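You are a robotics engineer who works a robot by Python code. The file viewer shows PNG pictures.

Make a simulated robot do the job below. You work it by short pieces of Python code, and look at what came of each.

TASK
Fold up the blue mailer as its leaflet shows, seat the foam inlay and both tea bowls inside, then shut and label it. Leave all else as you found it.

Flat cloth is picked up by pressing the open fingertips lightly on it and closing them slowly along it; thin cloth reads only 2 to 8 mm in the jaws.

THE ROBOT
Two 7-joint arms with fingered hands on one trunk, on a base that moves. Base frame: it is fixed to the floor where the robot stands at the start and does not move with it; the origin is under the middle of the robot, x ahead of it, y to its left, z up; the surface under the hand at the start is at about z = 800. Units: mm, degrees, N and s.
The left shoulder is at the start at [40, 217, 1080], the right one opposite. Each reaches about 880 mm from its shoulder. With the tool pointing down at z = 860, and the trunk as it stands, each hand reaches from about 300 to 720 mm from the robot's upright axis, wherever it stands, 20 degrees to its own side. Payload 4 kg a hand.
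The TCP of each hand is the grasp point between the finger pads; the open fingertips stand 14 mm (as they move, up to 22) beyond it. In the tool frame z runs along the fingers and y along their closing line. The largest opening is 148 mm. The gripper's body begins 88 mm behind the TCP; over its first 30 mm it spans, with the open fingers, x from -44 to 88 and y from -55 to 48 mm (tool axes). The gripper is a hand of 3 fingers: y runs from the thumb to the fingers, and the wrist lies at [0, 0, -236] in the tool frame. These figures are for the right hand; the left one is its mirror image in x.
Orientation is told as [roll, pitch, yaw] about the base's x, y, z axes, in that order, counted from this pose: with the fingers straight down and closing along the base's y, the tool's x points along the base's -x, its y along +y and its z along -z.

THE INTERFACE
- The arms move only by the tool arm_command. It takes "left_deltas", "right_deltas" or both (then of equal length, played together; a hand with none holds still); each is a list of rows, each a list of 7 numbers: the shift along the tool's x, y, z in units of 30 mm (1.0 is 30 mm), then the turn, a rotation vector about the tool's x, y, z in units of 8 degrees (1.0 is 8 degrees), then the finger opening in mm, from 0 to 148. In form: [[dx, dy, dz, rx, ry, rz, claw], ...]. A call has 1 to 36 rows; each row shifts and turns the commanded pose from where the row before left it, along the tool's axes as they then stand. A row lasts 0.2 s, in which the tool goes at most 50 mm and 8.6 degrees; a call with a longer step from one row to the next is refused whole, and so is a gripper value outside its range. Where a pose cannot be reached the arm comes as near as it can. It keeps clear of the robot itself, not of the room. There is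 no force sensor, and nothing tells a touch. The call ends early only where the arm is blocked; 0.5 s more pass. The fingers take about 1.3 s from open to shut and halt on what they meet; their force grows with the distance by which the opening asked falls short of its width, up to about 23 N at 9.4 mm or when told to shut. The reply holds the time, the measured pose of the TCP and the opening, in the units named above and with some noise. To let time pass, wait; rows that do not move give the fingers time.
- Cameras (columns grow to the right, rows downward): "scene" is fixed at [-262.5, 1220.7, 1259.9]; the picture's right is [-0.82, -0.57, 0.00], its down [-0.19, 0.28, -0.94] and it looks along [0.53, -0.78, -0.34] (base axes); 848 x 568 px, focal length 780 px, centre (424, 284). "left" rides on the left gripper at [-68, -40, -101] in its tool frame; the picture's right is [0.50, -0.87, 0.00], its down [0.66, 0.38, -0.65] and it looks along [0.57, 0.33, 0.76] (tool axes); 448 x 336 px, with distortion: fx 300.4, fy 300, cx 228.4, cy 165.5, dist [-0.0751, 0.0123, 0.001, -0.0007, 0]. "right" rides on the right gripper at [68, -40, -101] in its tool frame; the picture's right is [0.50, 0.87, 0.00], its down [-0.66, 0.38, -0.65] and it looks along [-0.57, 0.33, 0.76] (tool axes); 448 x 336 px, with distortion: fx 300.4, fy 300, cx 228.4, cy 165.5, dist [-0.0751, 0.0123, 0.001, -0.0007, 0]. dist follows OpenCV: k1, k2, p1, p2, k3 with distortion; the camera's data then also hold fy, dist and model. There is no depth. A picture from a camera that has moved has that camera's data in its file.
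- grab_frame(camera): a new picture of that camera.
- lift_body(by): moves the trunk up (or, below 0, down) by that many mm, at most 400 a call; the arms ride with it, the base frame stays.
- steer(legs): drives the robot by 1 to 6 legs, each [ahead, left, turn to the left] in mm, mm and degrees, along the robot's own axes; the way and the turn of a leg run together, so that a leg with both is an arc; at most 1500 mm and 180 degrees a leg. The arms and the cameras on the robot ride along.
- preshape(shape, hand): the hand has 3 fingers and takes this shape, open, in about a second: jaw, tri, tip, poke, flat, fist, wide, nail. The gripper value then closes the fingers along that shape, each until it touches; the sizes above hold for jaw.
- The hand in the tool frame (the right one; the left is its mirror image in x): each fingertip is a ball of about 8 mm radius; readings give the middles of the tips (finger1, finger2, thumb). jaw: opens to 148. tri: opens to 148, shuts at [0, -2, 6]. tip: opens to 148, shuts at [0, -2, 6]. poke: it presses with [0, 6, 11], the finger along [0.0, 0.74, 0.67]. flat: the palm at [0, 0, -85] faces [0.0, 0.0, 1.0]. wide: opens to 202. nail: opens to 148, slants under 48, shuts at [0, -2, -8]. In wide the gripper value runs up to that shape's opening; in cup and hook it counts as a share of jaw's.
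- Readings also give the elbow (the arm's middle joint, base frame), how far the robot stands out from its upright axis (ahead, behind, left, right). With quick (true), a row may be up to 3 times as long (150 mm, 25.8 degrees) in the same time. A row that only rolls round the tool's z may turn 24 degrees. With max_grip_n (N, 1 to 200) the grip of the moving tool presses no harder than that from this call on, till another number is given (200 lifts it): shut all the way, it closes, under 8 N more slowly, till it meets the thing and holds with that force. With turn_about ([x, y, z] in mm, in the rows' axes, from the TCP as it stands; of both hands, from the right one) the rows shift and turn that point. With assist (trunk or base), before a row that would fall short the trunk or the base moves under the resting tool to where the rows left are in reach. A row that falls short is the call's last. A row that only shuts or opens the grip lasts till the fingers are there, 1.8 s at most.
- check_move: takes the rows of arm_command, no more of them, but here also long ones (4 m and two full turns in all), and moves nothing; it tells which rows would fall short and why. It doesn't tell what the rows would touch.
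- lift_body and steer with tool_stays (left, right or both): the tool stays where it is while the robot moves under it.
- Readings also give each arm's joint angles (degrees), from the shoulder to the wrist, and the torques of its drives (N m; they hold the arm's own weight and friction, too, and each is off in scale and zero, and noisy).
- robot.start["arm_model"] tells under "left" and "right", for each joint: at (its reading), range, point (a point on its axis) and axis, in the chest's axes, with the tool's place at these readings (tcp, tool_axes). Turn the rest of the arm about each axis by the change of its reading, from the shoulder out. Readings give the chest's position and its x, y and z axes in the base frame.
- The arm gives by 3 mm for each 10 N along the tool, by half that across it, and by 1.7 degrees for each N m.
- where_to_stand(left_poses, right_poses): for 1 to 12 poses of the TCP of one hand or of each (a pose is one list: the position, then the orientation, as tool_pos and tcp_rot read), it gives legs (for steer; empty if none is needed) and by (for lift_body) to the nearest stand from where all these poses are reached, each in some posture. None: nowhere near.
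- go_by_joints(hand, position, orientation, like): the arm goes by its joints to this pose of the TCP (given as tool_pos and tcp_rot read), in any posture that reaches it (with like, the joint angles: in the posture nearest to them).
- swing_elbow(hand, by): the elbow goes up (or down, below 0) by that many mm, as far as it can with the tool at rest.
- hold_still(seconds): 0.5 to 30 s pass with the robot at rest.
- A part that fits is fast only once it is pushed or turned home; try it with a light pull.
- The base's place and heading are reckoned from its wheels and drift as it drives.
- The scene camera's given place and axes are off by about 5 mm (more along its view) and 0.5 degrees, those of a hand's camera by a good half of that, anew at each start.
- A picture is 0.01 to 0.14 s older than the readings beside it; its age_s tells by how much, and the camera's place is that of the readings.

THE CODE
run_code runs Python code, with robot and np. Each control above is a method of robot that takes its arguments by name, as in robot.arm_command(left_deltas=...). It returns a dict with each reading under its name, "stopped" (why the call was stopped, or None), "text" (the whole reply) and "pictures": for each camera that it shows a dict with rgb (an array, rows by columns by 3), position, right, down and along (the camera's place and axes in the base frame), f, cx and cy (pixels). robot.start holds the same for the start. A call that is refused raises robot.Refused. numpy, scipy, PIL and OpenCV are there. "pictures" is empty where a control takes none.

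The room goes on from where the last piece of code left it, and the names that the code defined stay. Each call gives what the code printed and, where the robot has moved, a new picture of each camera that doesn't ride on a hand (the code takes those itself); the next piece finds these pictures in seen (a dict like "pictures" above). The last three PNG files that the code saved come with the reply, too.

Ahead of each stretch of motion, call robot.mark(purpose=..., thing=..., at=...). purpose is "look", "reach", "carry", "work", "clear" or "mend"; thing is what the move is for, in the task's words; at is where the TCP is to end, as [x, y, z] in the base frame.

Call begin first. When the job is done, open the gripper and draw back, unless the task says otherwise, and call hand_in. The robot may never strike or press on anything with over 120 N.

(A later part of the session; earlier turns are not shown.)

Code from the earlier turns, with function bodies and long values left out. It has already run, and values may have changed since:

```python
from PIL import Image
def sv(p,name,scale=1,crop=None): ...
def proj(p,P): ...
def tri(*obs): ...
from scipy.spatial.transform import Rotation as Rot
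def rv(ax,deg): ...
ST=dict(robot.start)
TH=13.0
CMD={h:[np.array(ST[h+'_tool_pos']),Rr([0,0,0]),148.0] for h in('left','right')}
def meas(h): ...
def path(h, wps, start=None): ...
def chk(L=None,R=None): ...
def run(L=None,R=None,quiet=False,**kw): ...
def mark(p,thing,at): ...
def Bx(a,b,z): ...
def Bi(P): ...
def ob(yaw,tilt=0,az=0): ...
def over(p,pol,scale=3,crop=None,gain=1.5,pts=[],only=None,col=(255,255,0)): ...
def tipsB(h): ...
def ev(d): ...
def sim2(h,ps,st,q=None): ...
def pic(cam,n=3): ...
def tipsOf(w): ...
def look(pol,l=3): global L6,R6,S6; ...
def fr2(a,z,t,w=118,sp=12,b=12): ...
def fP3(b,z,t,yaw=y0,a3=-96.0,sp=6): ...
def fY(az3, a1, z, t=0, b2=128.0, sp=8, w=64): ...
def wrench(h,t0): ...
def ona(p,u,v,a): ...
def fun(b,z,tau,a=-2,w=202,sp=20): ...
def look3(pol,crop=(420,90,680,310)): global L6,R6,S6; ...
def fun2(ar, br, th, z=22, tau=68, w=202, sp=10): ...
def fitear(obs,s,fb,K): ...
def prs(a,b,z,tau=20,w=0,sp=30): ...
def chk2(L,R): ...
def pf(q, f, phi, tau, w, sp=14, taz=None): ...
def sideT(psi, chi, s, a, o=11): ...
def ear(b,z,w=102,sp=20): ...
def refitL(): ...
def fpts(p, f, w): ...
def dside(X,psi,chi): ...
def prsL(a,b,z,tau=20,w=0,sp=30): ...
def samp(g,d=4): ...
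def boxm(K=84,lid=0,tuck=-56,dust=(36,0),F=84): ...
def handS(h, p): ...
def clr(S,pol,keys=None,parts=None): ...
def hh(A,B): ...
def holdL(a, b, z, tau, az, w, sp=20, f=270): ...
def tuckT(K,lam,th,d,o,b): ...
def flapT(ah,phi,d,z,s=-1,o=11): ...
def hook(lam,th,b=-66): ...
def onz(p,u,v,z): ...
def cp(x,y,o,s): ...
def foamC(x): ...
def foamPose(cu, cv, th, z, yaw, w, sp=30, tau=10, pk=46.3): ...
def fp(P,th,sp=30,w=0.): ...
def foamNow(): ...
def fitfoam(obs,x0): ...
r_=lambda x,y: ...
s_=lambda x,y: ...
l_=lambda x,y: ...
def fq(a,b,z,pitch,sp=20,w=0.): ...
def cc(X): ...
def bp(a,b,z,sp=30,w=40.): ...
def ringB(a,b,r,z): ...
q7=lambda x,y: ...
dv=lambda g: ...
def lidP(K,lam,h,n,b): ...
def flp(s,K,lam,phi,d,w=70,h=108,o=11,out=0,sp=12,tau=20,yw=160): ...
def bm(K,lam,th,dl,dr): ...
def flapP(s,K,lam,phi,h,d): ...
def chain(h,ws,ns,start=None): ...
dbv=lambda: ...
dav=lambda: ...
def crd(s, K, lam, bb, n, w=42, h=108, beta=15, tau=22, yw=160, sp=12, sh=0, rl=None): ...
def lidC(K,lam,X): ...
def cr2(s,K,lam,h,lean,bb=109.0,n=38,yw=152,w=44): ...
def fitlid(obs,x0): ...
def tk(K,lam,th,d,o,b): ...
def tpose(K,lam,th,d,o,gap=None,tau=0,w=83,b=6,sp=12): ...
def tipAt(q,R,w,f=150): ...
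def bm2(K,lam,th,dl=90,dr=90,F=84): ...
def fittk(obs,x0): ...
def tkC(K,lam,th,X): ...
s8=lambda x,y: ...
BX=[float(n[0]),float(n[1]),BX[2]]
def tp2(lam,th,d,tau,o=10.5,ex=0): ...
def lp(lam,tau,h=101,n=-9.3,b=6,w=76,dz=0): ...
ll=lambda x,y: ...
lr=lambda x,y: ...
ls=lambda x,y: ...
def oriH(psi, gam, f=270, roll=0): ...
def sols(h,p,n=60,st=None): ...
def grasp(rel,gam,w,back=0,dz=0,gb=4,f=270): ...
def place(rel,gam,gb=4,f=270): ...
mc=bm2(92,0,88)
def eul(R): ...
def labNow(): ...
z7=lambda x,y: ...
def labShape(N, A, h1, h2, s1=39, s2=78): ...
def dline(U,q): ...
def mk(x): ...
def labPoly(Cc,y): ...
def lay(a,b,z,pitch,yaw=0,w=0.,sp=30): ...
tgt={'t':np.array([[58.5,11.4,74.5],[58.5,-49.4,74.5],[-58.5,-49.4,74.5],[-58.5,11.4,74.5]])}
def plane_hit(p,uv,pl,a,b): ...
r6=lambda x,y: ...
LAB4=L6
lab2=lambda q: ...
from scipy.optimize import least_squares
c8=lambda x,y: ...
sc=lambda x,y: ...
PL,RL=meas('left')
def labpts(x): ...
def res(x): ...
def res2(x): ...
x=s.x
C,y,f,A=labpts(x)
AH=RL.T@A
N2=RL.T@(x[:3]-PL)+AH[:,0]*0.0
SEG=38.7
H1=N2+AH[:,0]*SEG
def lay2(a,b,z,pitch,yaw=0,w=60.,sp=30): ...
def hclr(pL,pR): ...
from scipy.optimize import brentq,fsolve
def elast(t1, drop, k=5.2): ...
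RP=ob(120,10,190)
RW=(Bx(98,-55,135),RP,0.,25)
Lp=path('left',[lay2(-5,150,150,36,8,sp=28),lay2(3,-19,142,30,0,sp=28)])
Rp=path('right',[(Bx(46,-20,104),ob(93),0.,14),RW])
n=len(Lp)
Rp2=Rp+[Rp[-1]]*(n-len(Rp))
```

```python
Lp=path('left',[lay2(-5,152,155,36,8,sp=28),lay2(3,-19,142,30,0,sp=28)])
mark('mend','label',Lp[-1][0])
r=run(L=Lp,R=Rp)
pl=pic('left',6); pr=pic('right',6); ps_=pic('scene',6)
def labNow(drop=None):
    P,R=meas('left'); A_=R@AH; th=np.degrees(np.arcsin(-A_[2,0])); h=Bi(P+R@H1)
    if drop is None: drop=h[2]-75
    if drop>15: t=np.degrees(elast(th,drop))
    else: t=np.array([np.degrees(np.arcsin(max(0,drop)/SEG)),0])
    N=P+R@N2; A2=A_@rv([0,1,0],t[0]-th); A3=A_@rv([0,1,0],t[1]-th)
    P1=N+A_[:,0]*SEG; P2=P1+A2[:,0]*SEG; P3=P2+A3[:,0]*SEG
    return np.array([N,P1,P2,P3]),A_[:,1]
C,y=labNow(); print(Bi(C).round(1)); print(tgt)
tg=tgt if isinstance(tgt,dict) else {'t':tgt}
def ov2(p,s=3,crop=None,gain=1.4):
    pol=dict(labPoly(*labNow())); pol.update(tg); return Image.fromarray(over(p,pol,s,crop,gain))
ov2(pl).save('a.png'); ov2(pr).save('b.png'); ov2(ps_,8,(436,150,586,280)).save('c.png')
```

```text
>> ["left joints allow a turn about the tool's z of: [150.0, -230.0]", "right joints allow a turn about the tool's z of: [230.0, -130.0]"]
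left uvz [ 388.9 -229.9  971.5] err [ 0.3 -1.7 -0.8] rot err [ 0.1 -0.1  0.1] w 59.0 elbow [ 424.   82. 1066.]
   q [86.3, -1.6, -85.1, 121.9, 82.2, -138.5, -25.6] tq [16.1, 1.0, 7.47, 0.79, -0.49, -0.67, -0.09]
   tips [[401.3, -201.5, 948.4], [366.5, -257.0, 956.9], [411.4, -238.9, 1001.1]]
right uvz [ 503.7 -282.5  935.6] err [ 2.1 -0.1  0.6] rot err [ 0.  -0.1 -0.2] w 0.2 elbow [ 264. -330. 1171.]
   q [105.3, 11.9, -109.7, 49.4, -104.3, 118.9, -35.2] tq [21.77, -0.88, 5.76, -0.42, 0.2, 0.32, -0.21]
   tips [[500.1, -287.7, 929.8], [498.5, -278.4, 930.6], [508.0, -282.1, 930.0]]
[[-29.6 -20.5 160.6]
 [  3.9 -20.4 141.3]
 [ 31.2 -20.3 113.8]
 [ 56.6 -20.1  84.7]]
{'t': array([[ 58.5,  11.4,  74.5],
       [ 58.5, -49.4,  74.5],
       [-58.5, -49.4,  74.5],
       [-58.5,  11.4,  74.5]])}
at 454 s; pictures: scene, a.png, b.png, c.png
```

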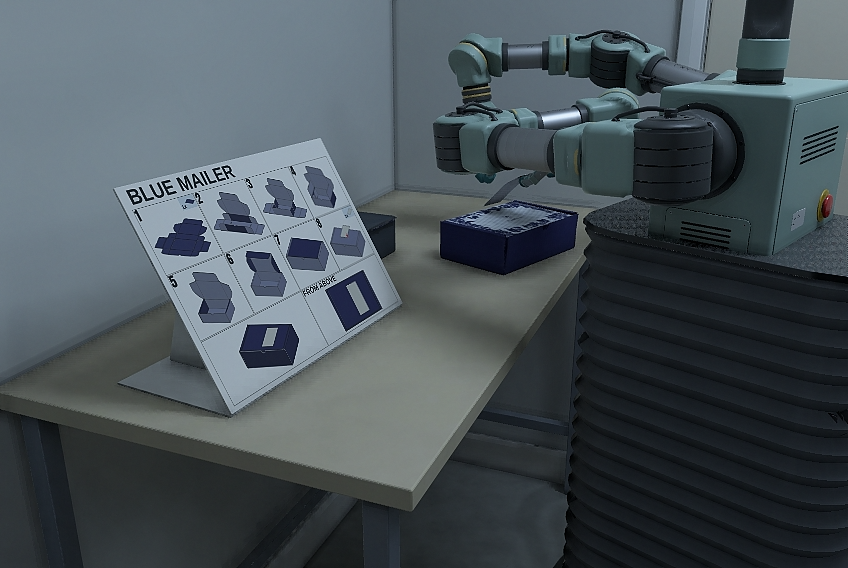

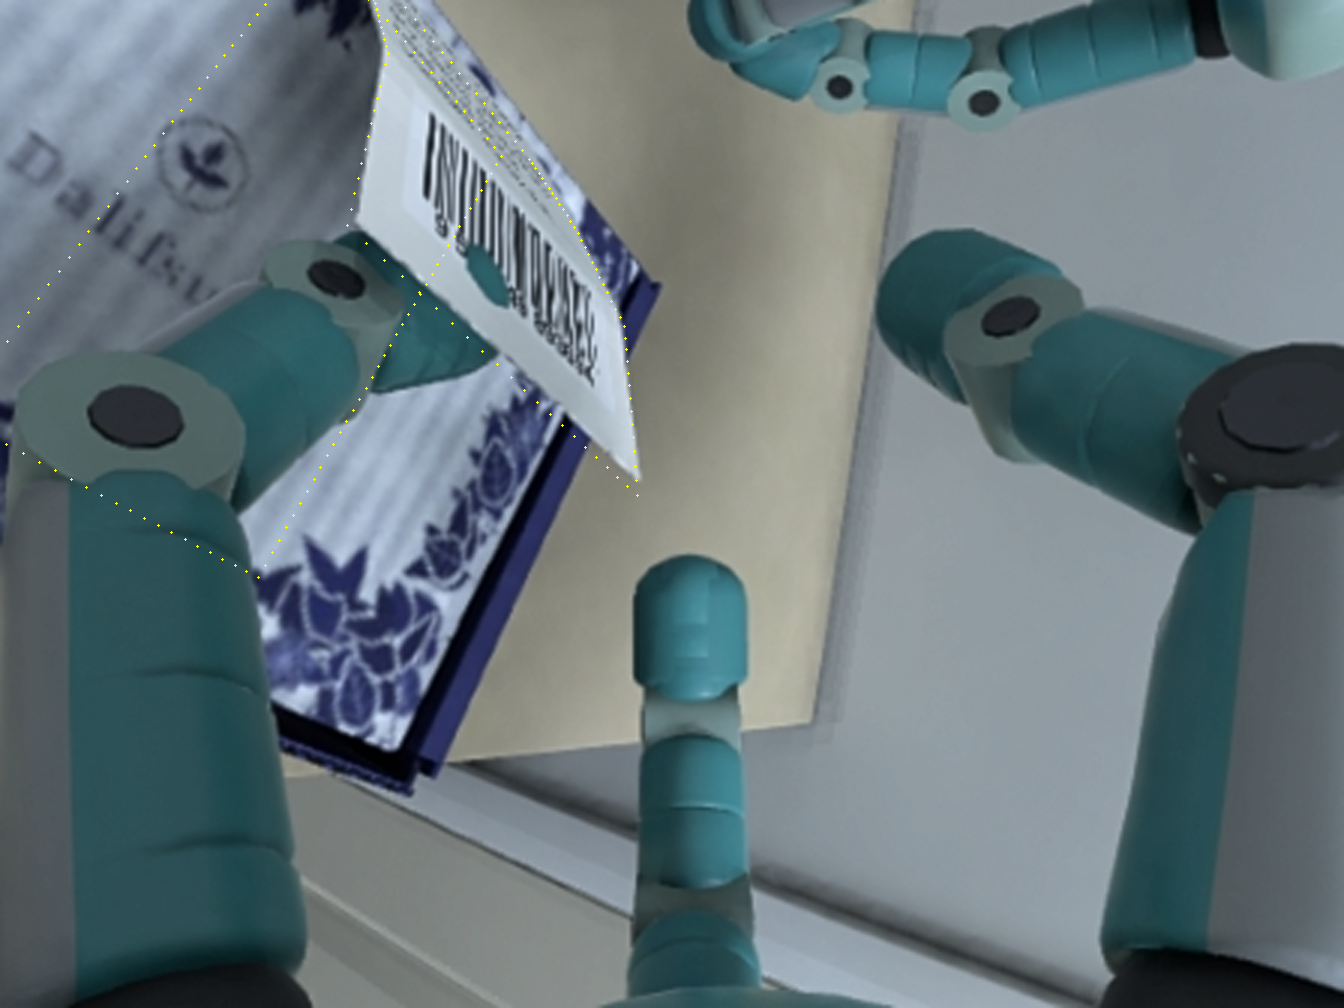

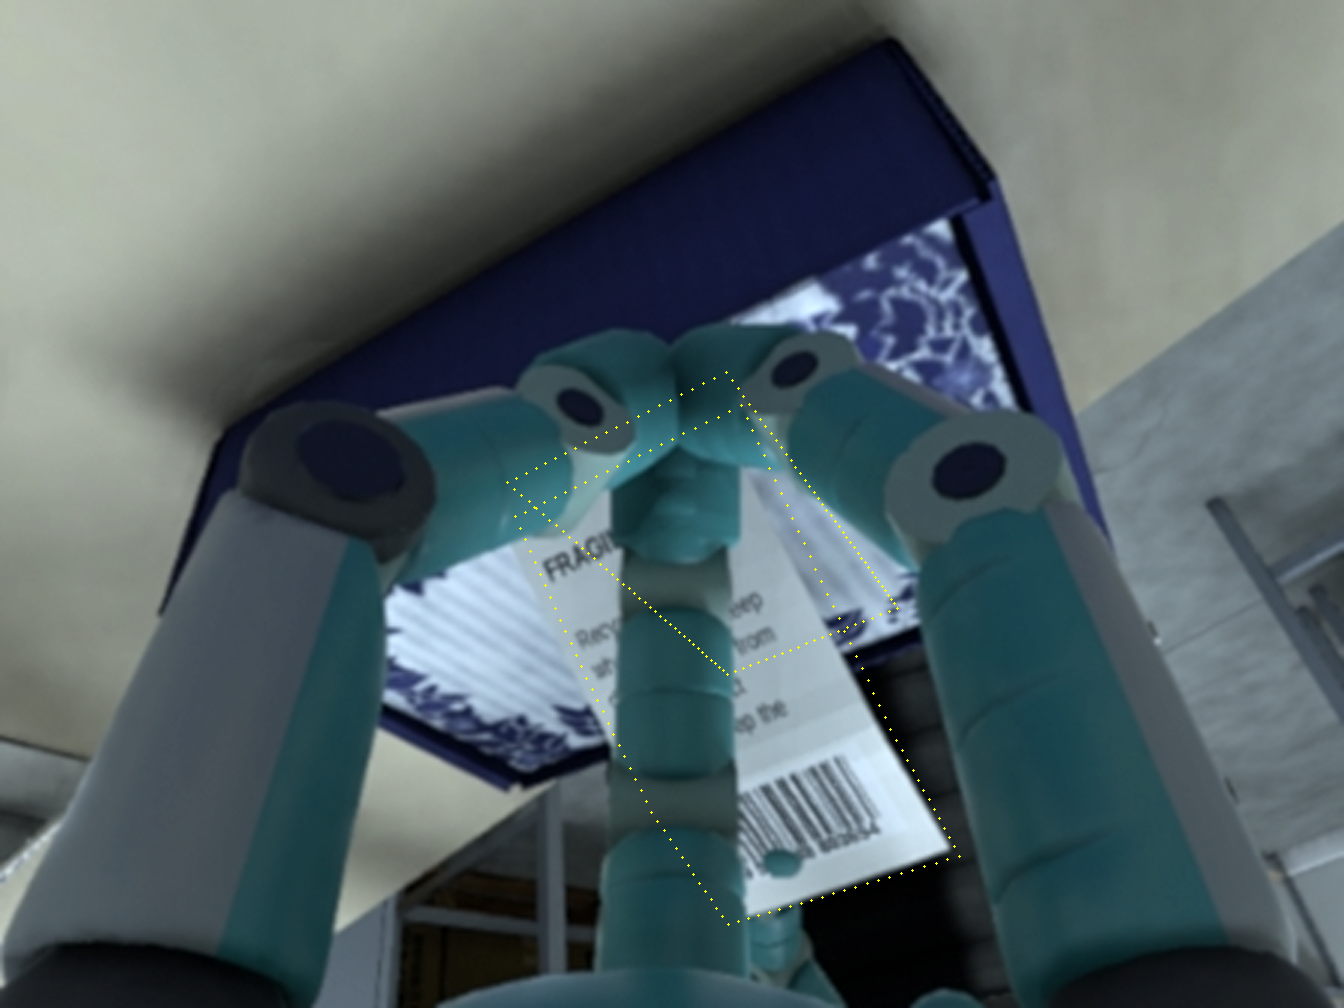

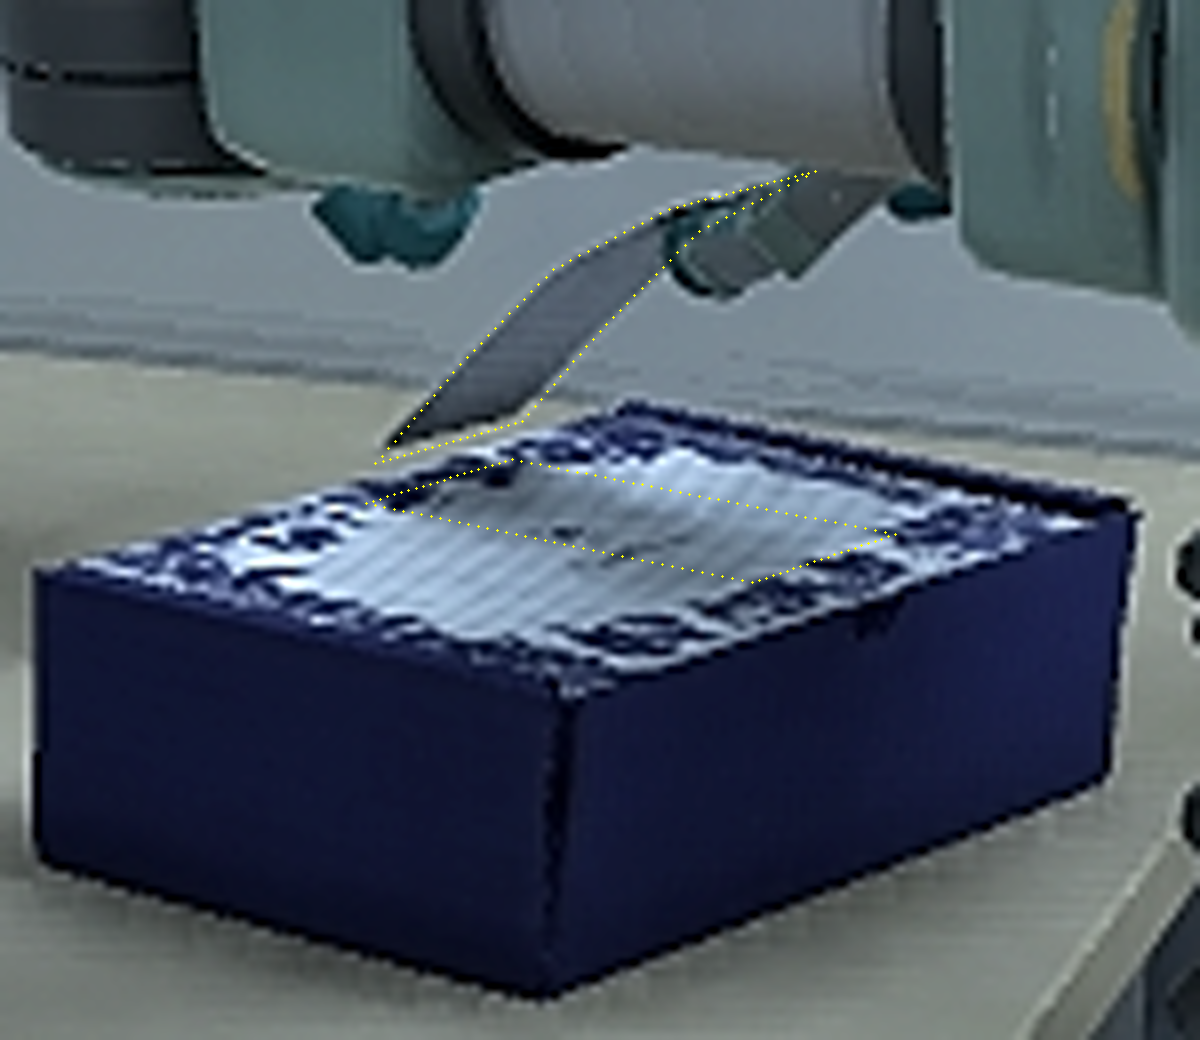

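```python
LA,RA2,SA2=pl,pr,ps_
PL,RL=meas('left'); A0=RL@AH; C0,_=labNow()
def segd(p,uv,Pa,Pb):
    U=proj(p,np.array([Pa+(Pb-Pa)*s for s in np.linspace(-.2,1.2,60)])); d=np.linalg.norm(U-uv,axis=1); i=min(max(d.argmin(),1),58); t=U[i+1]-U[i-1]; t/=np.linalg.norm(t); e=np.array(uv)-U[i]; return t[0]*e[1]-t[1]*e[0]
def lp2(x):
    N=x[:3]; A=Rot.from_rotvec(x[3:6]).as_matrix()@A0; A2=A@rv([0,1,0],x[6]); A3=A2@rv([0,1,0],x[7])
    P1=N+A[:,0]*SEG; P2=P1+A2[:,0]*SEG; P3=P2+A3[:,0]*SEG
    return np.array([N,P1,P2,P3]),A[:,1],A
s8b=lambda x,y:np.array(cp(x,y,(436,150),8))
def res3(x):
    C,y,A=lp2(x); W=30.2; r=[]
    r+=list(proj(pl,C[0]+W*y)-r_(358,220))+list(proj(pl,C[0]-W*y)-r_(640,480))
    r+=[segd(pl,r_(384,55),C[0]+W*y,C[1]+W*y),segd(pl,r_(628,360),C[0]-W*y,C[1]-W*y),segd(pl,r_(375,5),C[1]+W*y,C[2]+W*y)]
    r+=list(proj(pr,C[0]-W*y)-r_(951,850))
    r+=[segd(pr,r_(752,917),C[0]+W*y,C[0]-W*y),segd(pr,r_(880,715),C[0]-W*y,C[1]-W*y),segd(pr,r_(822,605),C[1]-W*y,C[2]-W*y),segd(pr,r_(752,478),C[2]-W*y,C[3]-W*y),segd(pr,r_(520,560),C[2]+W*y,C[3]+W*y),segd(pr,r_(606,735),C[1]+W*y,C[2]+W*y)]
    r+=list((proj(ps_,C[3]+W*y)-s8b(385,450))*.5)+list((proj(ps_,C[3]-W*y)-s8b(518,410))*.5)
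    r+=[(x[6]-15)/3,(x[7]-4)/2]
    return np.array(r)
s=least_squares(res3,np.r_[C0[0],0,0,0,15,4]); print(s.fun.round(1)); C,y,A=lp2(s.x); print(Bi(C).round(1),s.x[6:]); 
Ab=rv([0,0,1],-(TH+BX[2]))@A; print('yaw,pitch,roll',Rot.from_matrix(Ab).as_euler('ZYX',degrees=True).round(1))
pol=dict(labPoly(C,y)); pol.update({k:v for k,v in mc.items() if k.startswith(('lid','back','front'))}); print(list(mc))
Image.fromarray(over(pr,pol,3,None,1.4)).save('b.png'); Image.fromarray(over(pl,pol,3,None,1.4)).save('a.png')
```

```text
[-0.3 -0.1  0.2 -0.1 -0.2  0.5 -0.1  1.6 -0.1 -0.   1.2  0.6 -1.3  0.4
 -0.1 -1.2  1.1 -0.8  1.1 -0.5 -0.2]
[[-27.5 -20.6 160.2]
 [  5.7 -19.2 140.4]
 [ 33.3 -17.8 113.3]
 [ 59.2 -16.4  84.5]] [13.59846672  3.56485636]
yaw,pitch,roll [ 2.4 30.8  1.4]
['front', 'back', 'dust0', 'out0', 'dust1', 'out1', 'lid', 'tuck']
at 454 s; pictures: b.png, a.png
```

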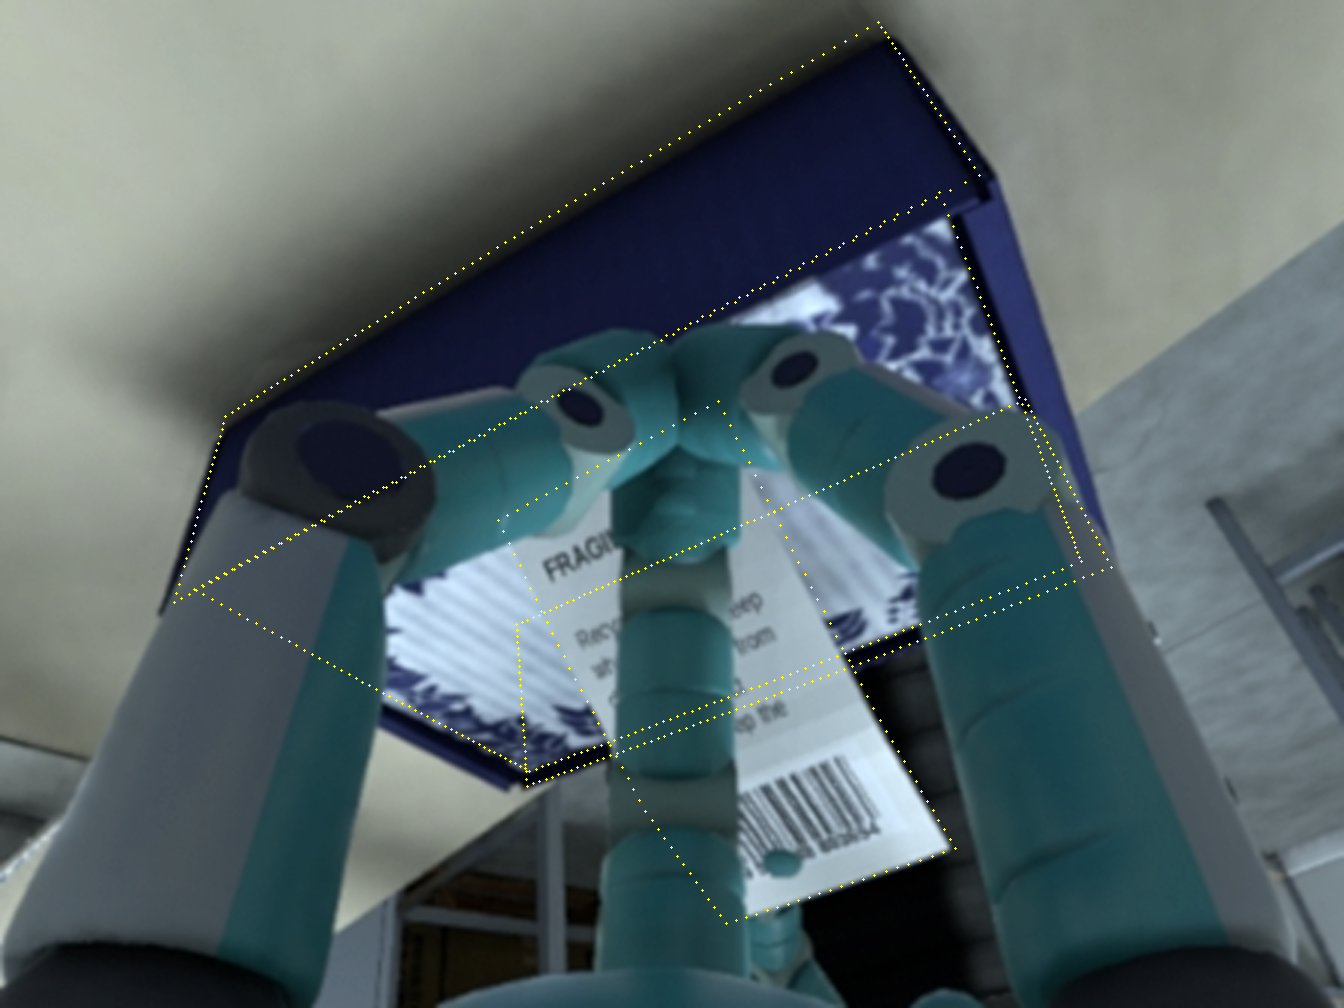

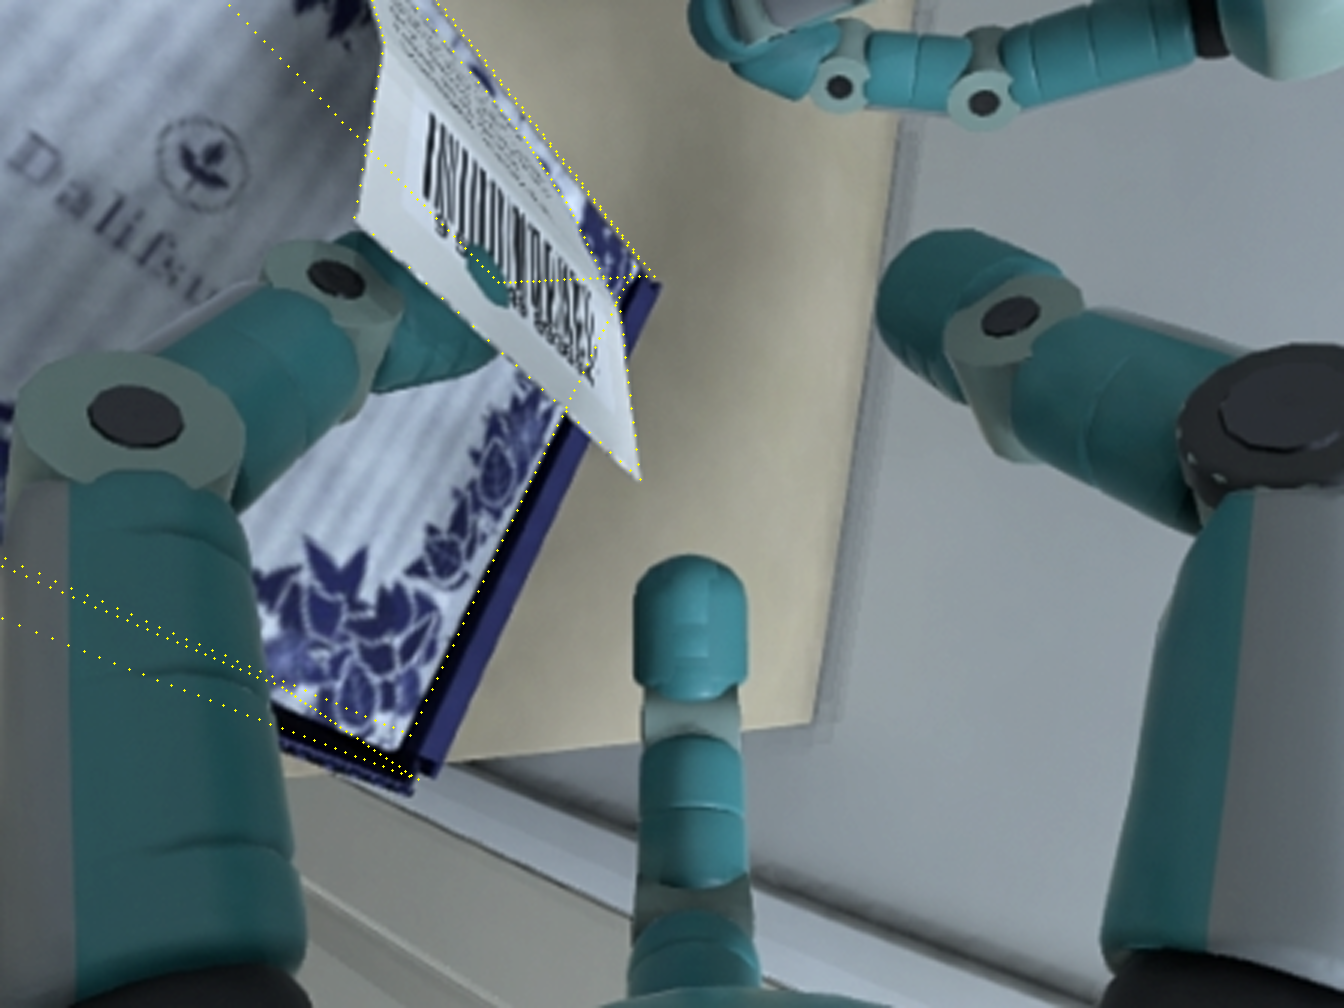

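```python
for nm,p,pts in[('R',pr,[(947,217),(740,320),(527,772),(915,628),(392,697),(1020,400)]),('L',pl,[(397,752),(637,262),(275,702),(560,415),(520,120)])]:
    print(nm,[Bi(onz(p,*r_(*u),874.5)).round(1).tolist()[:2] for u in pts])
print('L before',[Bi(onz(LAB4,*r_(*u),874.5)).round(1).tolist()[:2] for u in [(872,943),(556,697)]])
X,e=tri((pr,*r_(947,217)),(pl,*r_(637,262))); print(Bi(X),e)
print(mc['lid'])
```

```text
R [[69.3, -104.8], [70.0, -58.5], [-71.4, 104.5], [-72.8, -50.0], [1.2, 103.2], [9.6, -105.1]]
L [[-79.6, -102.2], [71.6, -103.8], [-79.4, -66.2], [16.6, -102.9], [70.3, -48.2]]
L before [[-77.4, -95.6], [-81.0, 112.8]]
[  70.69110308 -103.98804264   75.50578652] [0.870921212640331, 0.8709212126403706]
[[  73.98723624  105.5          73.15613955]
 [ -75.01276376  105.5          73.15613955]
 [ -75.01276376 -105.5          73.15613955]
 [  73.98723624 -105.5          73.15613955]]
at 454 s; pictures: none, as the robot has not moved
```

```python
AH=RL.T@A; N2=RL.T@(C[0]-PL); H1=N2+AH[:,0]*SEG
tg={'t':np.array([[55,11.2,74.5],[55,-49.2,74.5],[-61,-49.2,74.5],[-61,11.2,74.5]])}
W=[(0,131,30),(-8.5,120,32),(-14.5,110,34),(-18.5,100,36),(-21,90,38),(-22.5,83,40),(-23.2,77,40)]
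ws=[lay2(a,-17.6,z,th) for a,z,th in W]
Lp=chain('left',ws,[1]*7)
S=handS('left',ws[-1]); print([S[f][0][0].round(1).tolist() for f in(150,30,270)],[hclr(p,CMD['right'])[0] for p in Lp])
mark('mend','label',Lp[-1][0])
r=run(L=Lp)
pl=pic('left',6); pr=pic('right',6); ps_=pic('scene',6)
print(Bi(labNow()[0]).round(1),Bi(np.array(tipsB('left'))).round(1))
ov2(pl).save('a.png'); ov2(pr).save('b.png'); ov2(ps_,8,(436,150,586,280)).save('c.png')
```

```text
[[-51.6, -11.7, 89.5], [-64.7, -75.2, 101.1], [-20.9, -43.2, 138.4]] [53.3, 58.4, 62.6, 65.8, 68.7, 70.5, 73.5]
>> ["left joints allow a turn about the tool's z of: [150.0, -230.0]"]
left uvz [ 368.1 -218.5  912.9] err [ 0.8 -0.1 -0.5] rot err [ 0.2  0.1 -0.2] w 59.9 elbow [ 424.   94. 1022.]
   q [79.5, 0.2, -85.7, 123.6, 80.5, -133.2, -27.8] tq [15.16, 0.23, 7.57, 1.43, -0.49, -0.63, -0.06]
   tips [[377.7, -189.5, 889.1], [342.8, -244.4, 901.1], [394.7, -229.3, 938.1]]
[[-52.1 -17.4 101.4]
 [-22.5 -17.4  76.5]
 [ 16.2 -17.5  75. ]
 [ 54.9 -17.6  75. ]] [[-50.5 -11.1  89.1]
 [-64.  -74.7 101.1]
 [-20.6 -42.4 138.1]]
at 457 s; pictures: scene, a.png, b.png, c.png
```

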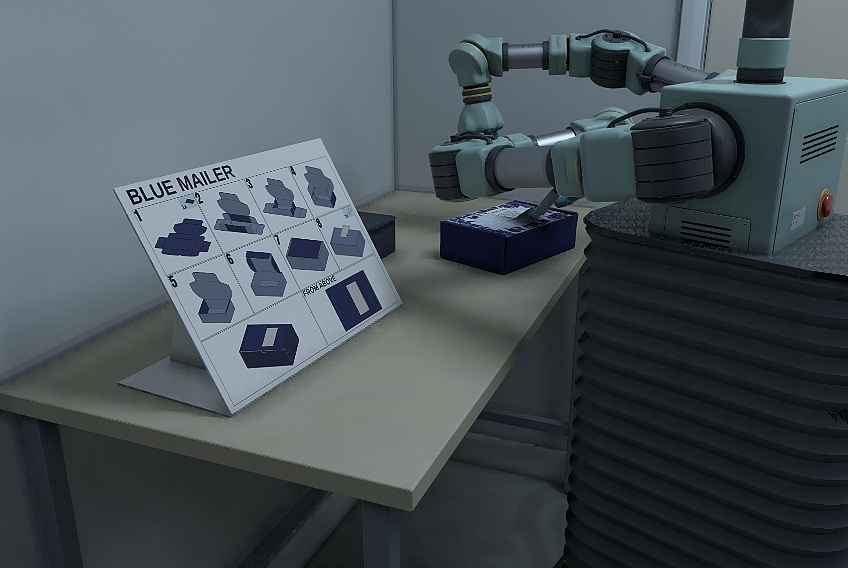

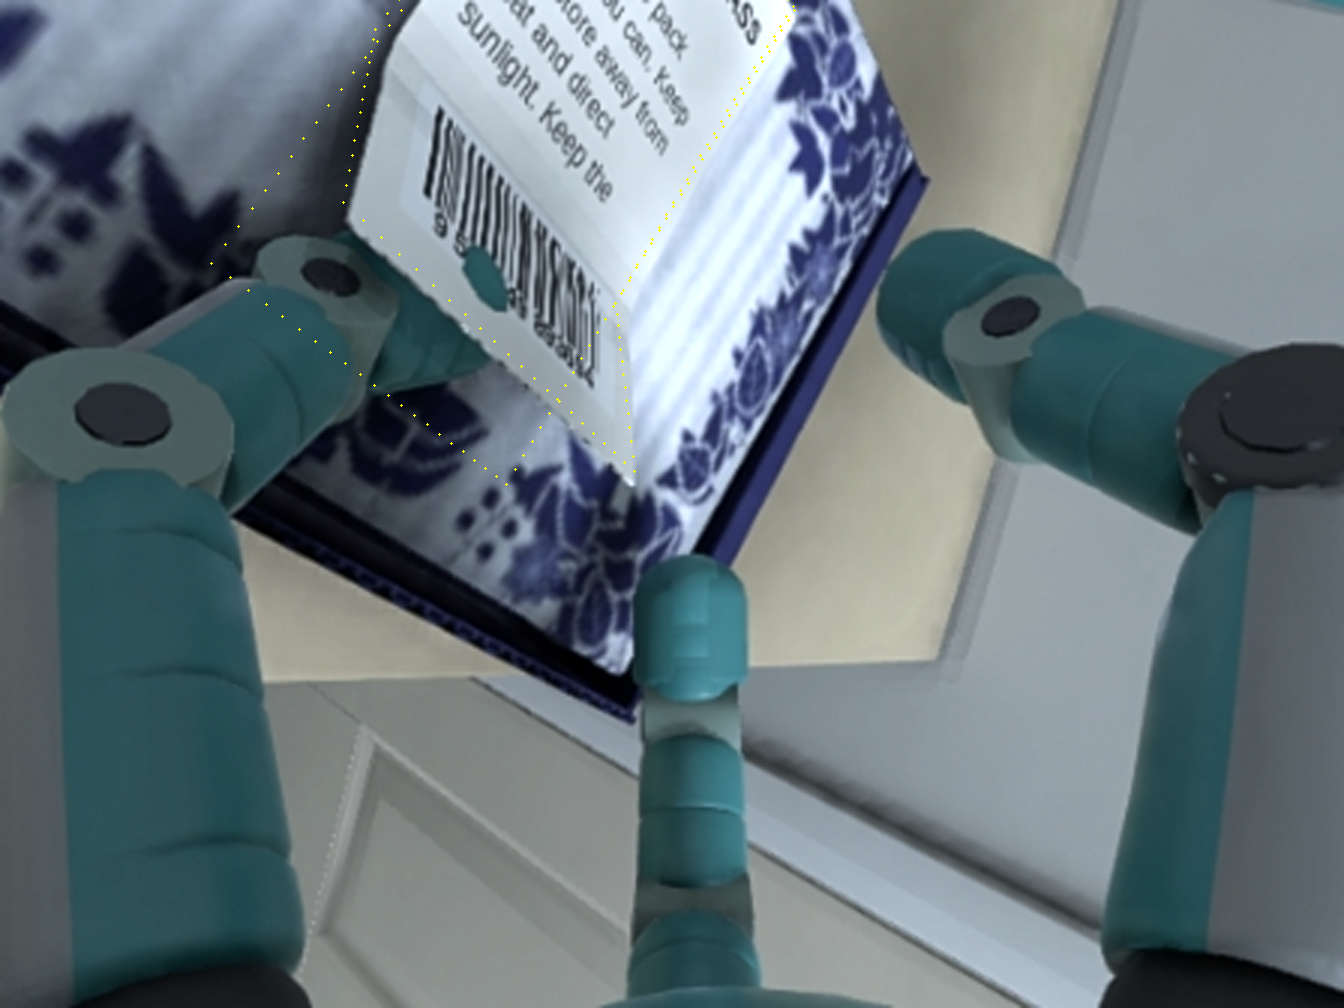

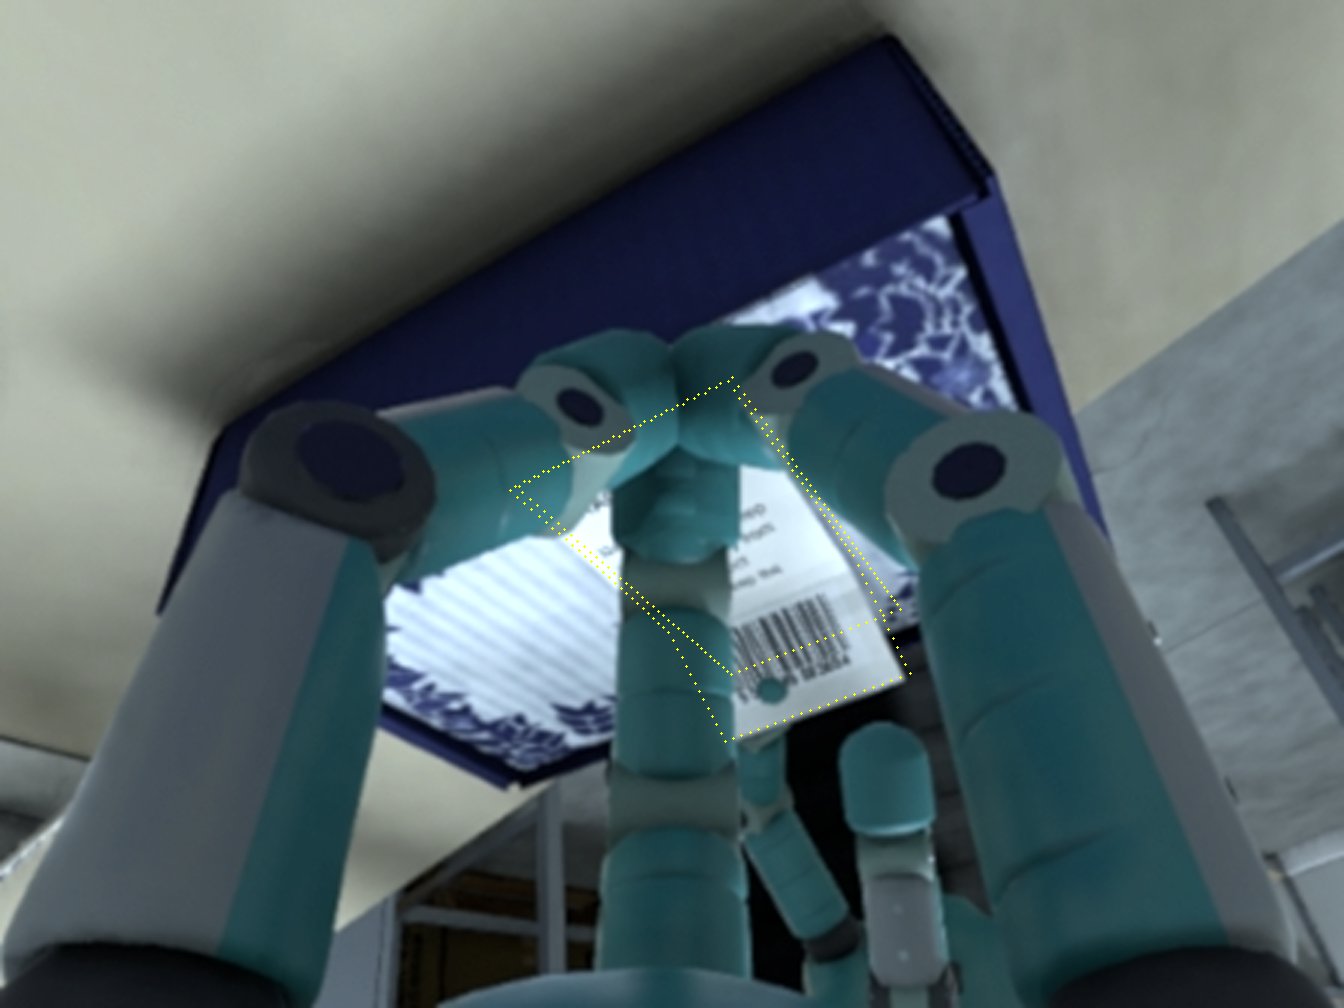

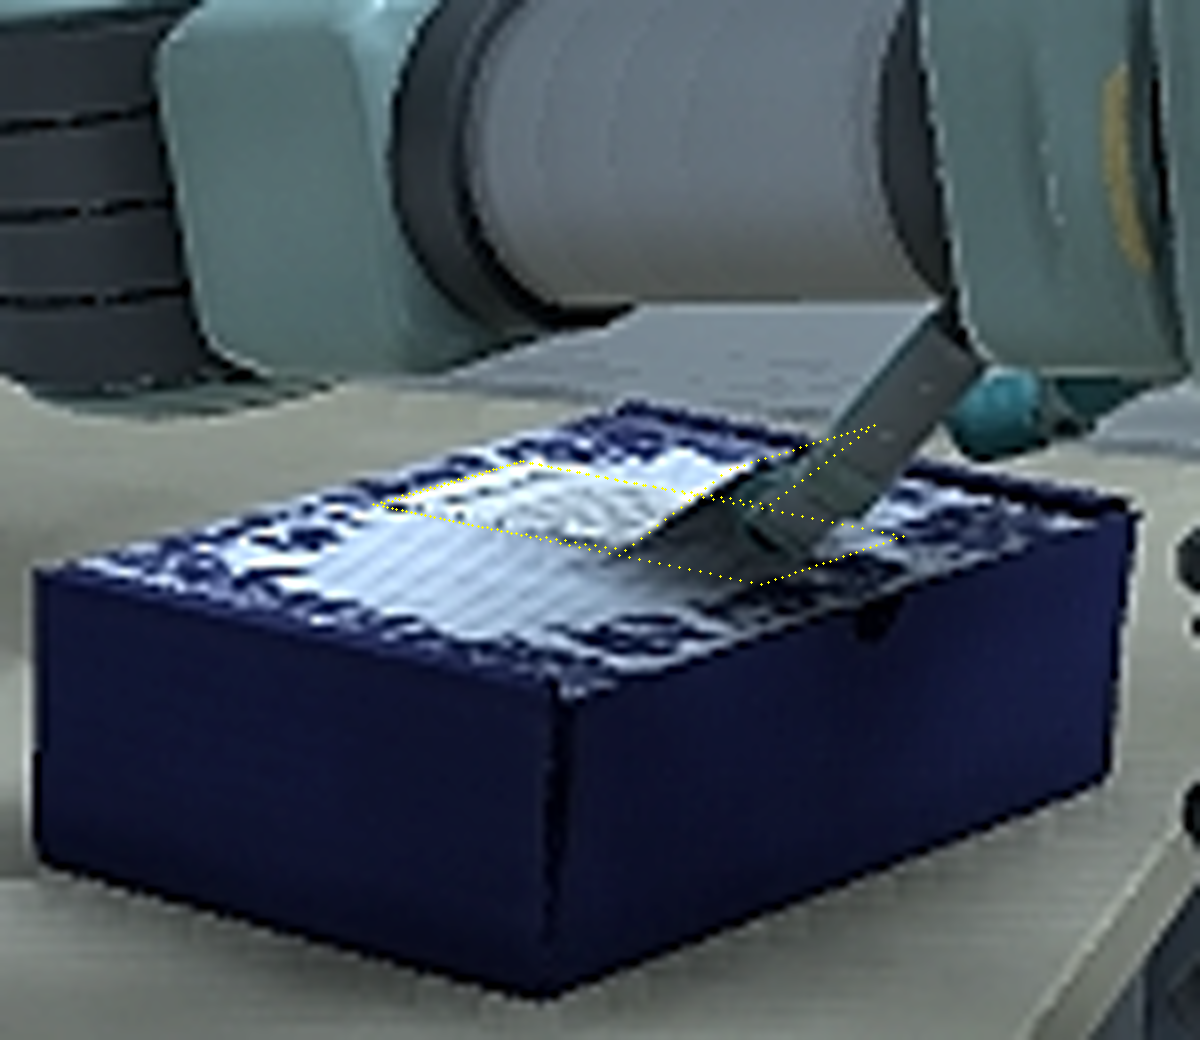

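```python
LB,RB,SB=pl,pr,ps_
sv(np.clip(np.asarray(pl['rgb'])*1.05,0,255),'a.png',8,(105,0,285,170))
sv(np.clip(np.asarray(pr['rgb'])*1.05,0,255),'b.png',9,(170,140,320,260))
sv(np.clip(np.asarray(ps_['rgb'])*1.2,0,255),'c.png',16,(475,195,560,235))
```

```text
at 457 s; pictures: a.png, b.png, c.png
```

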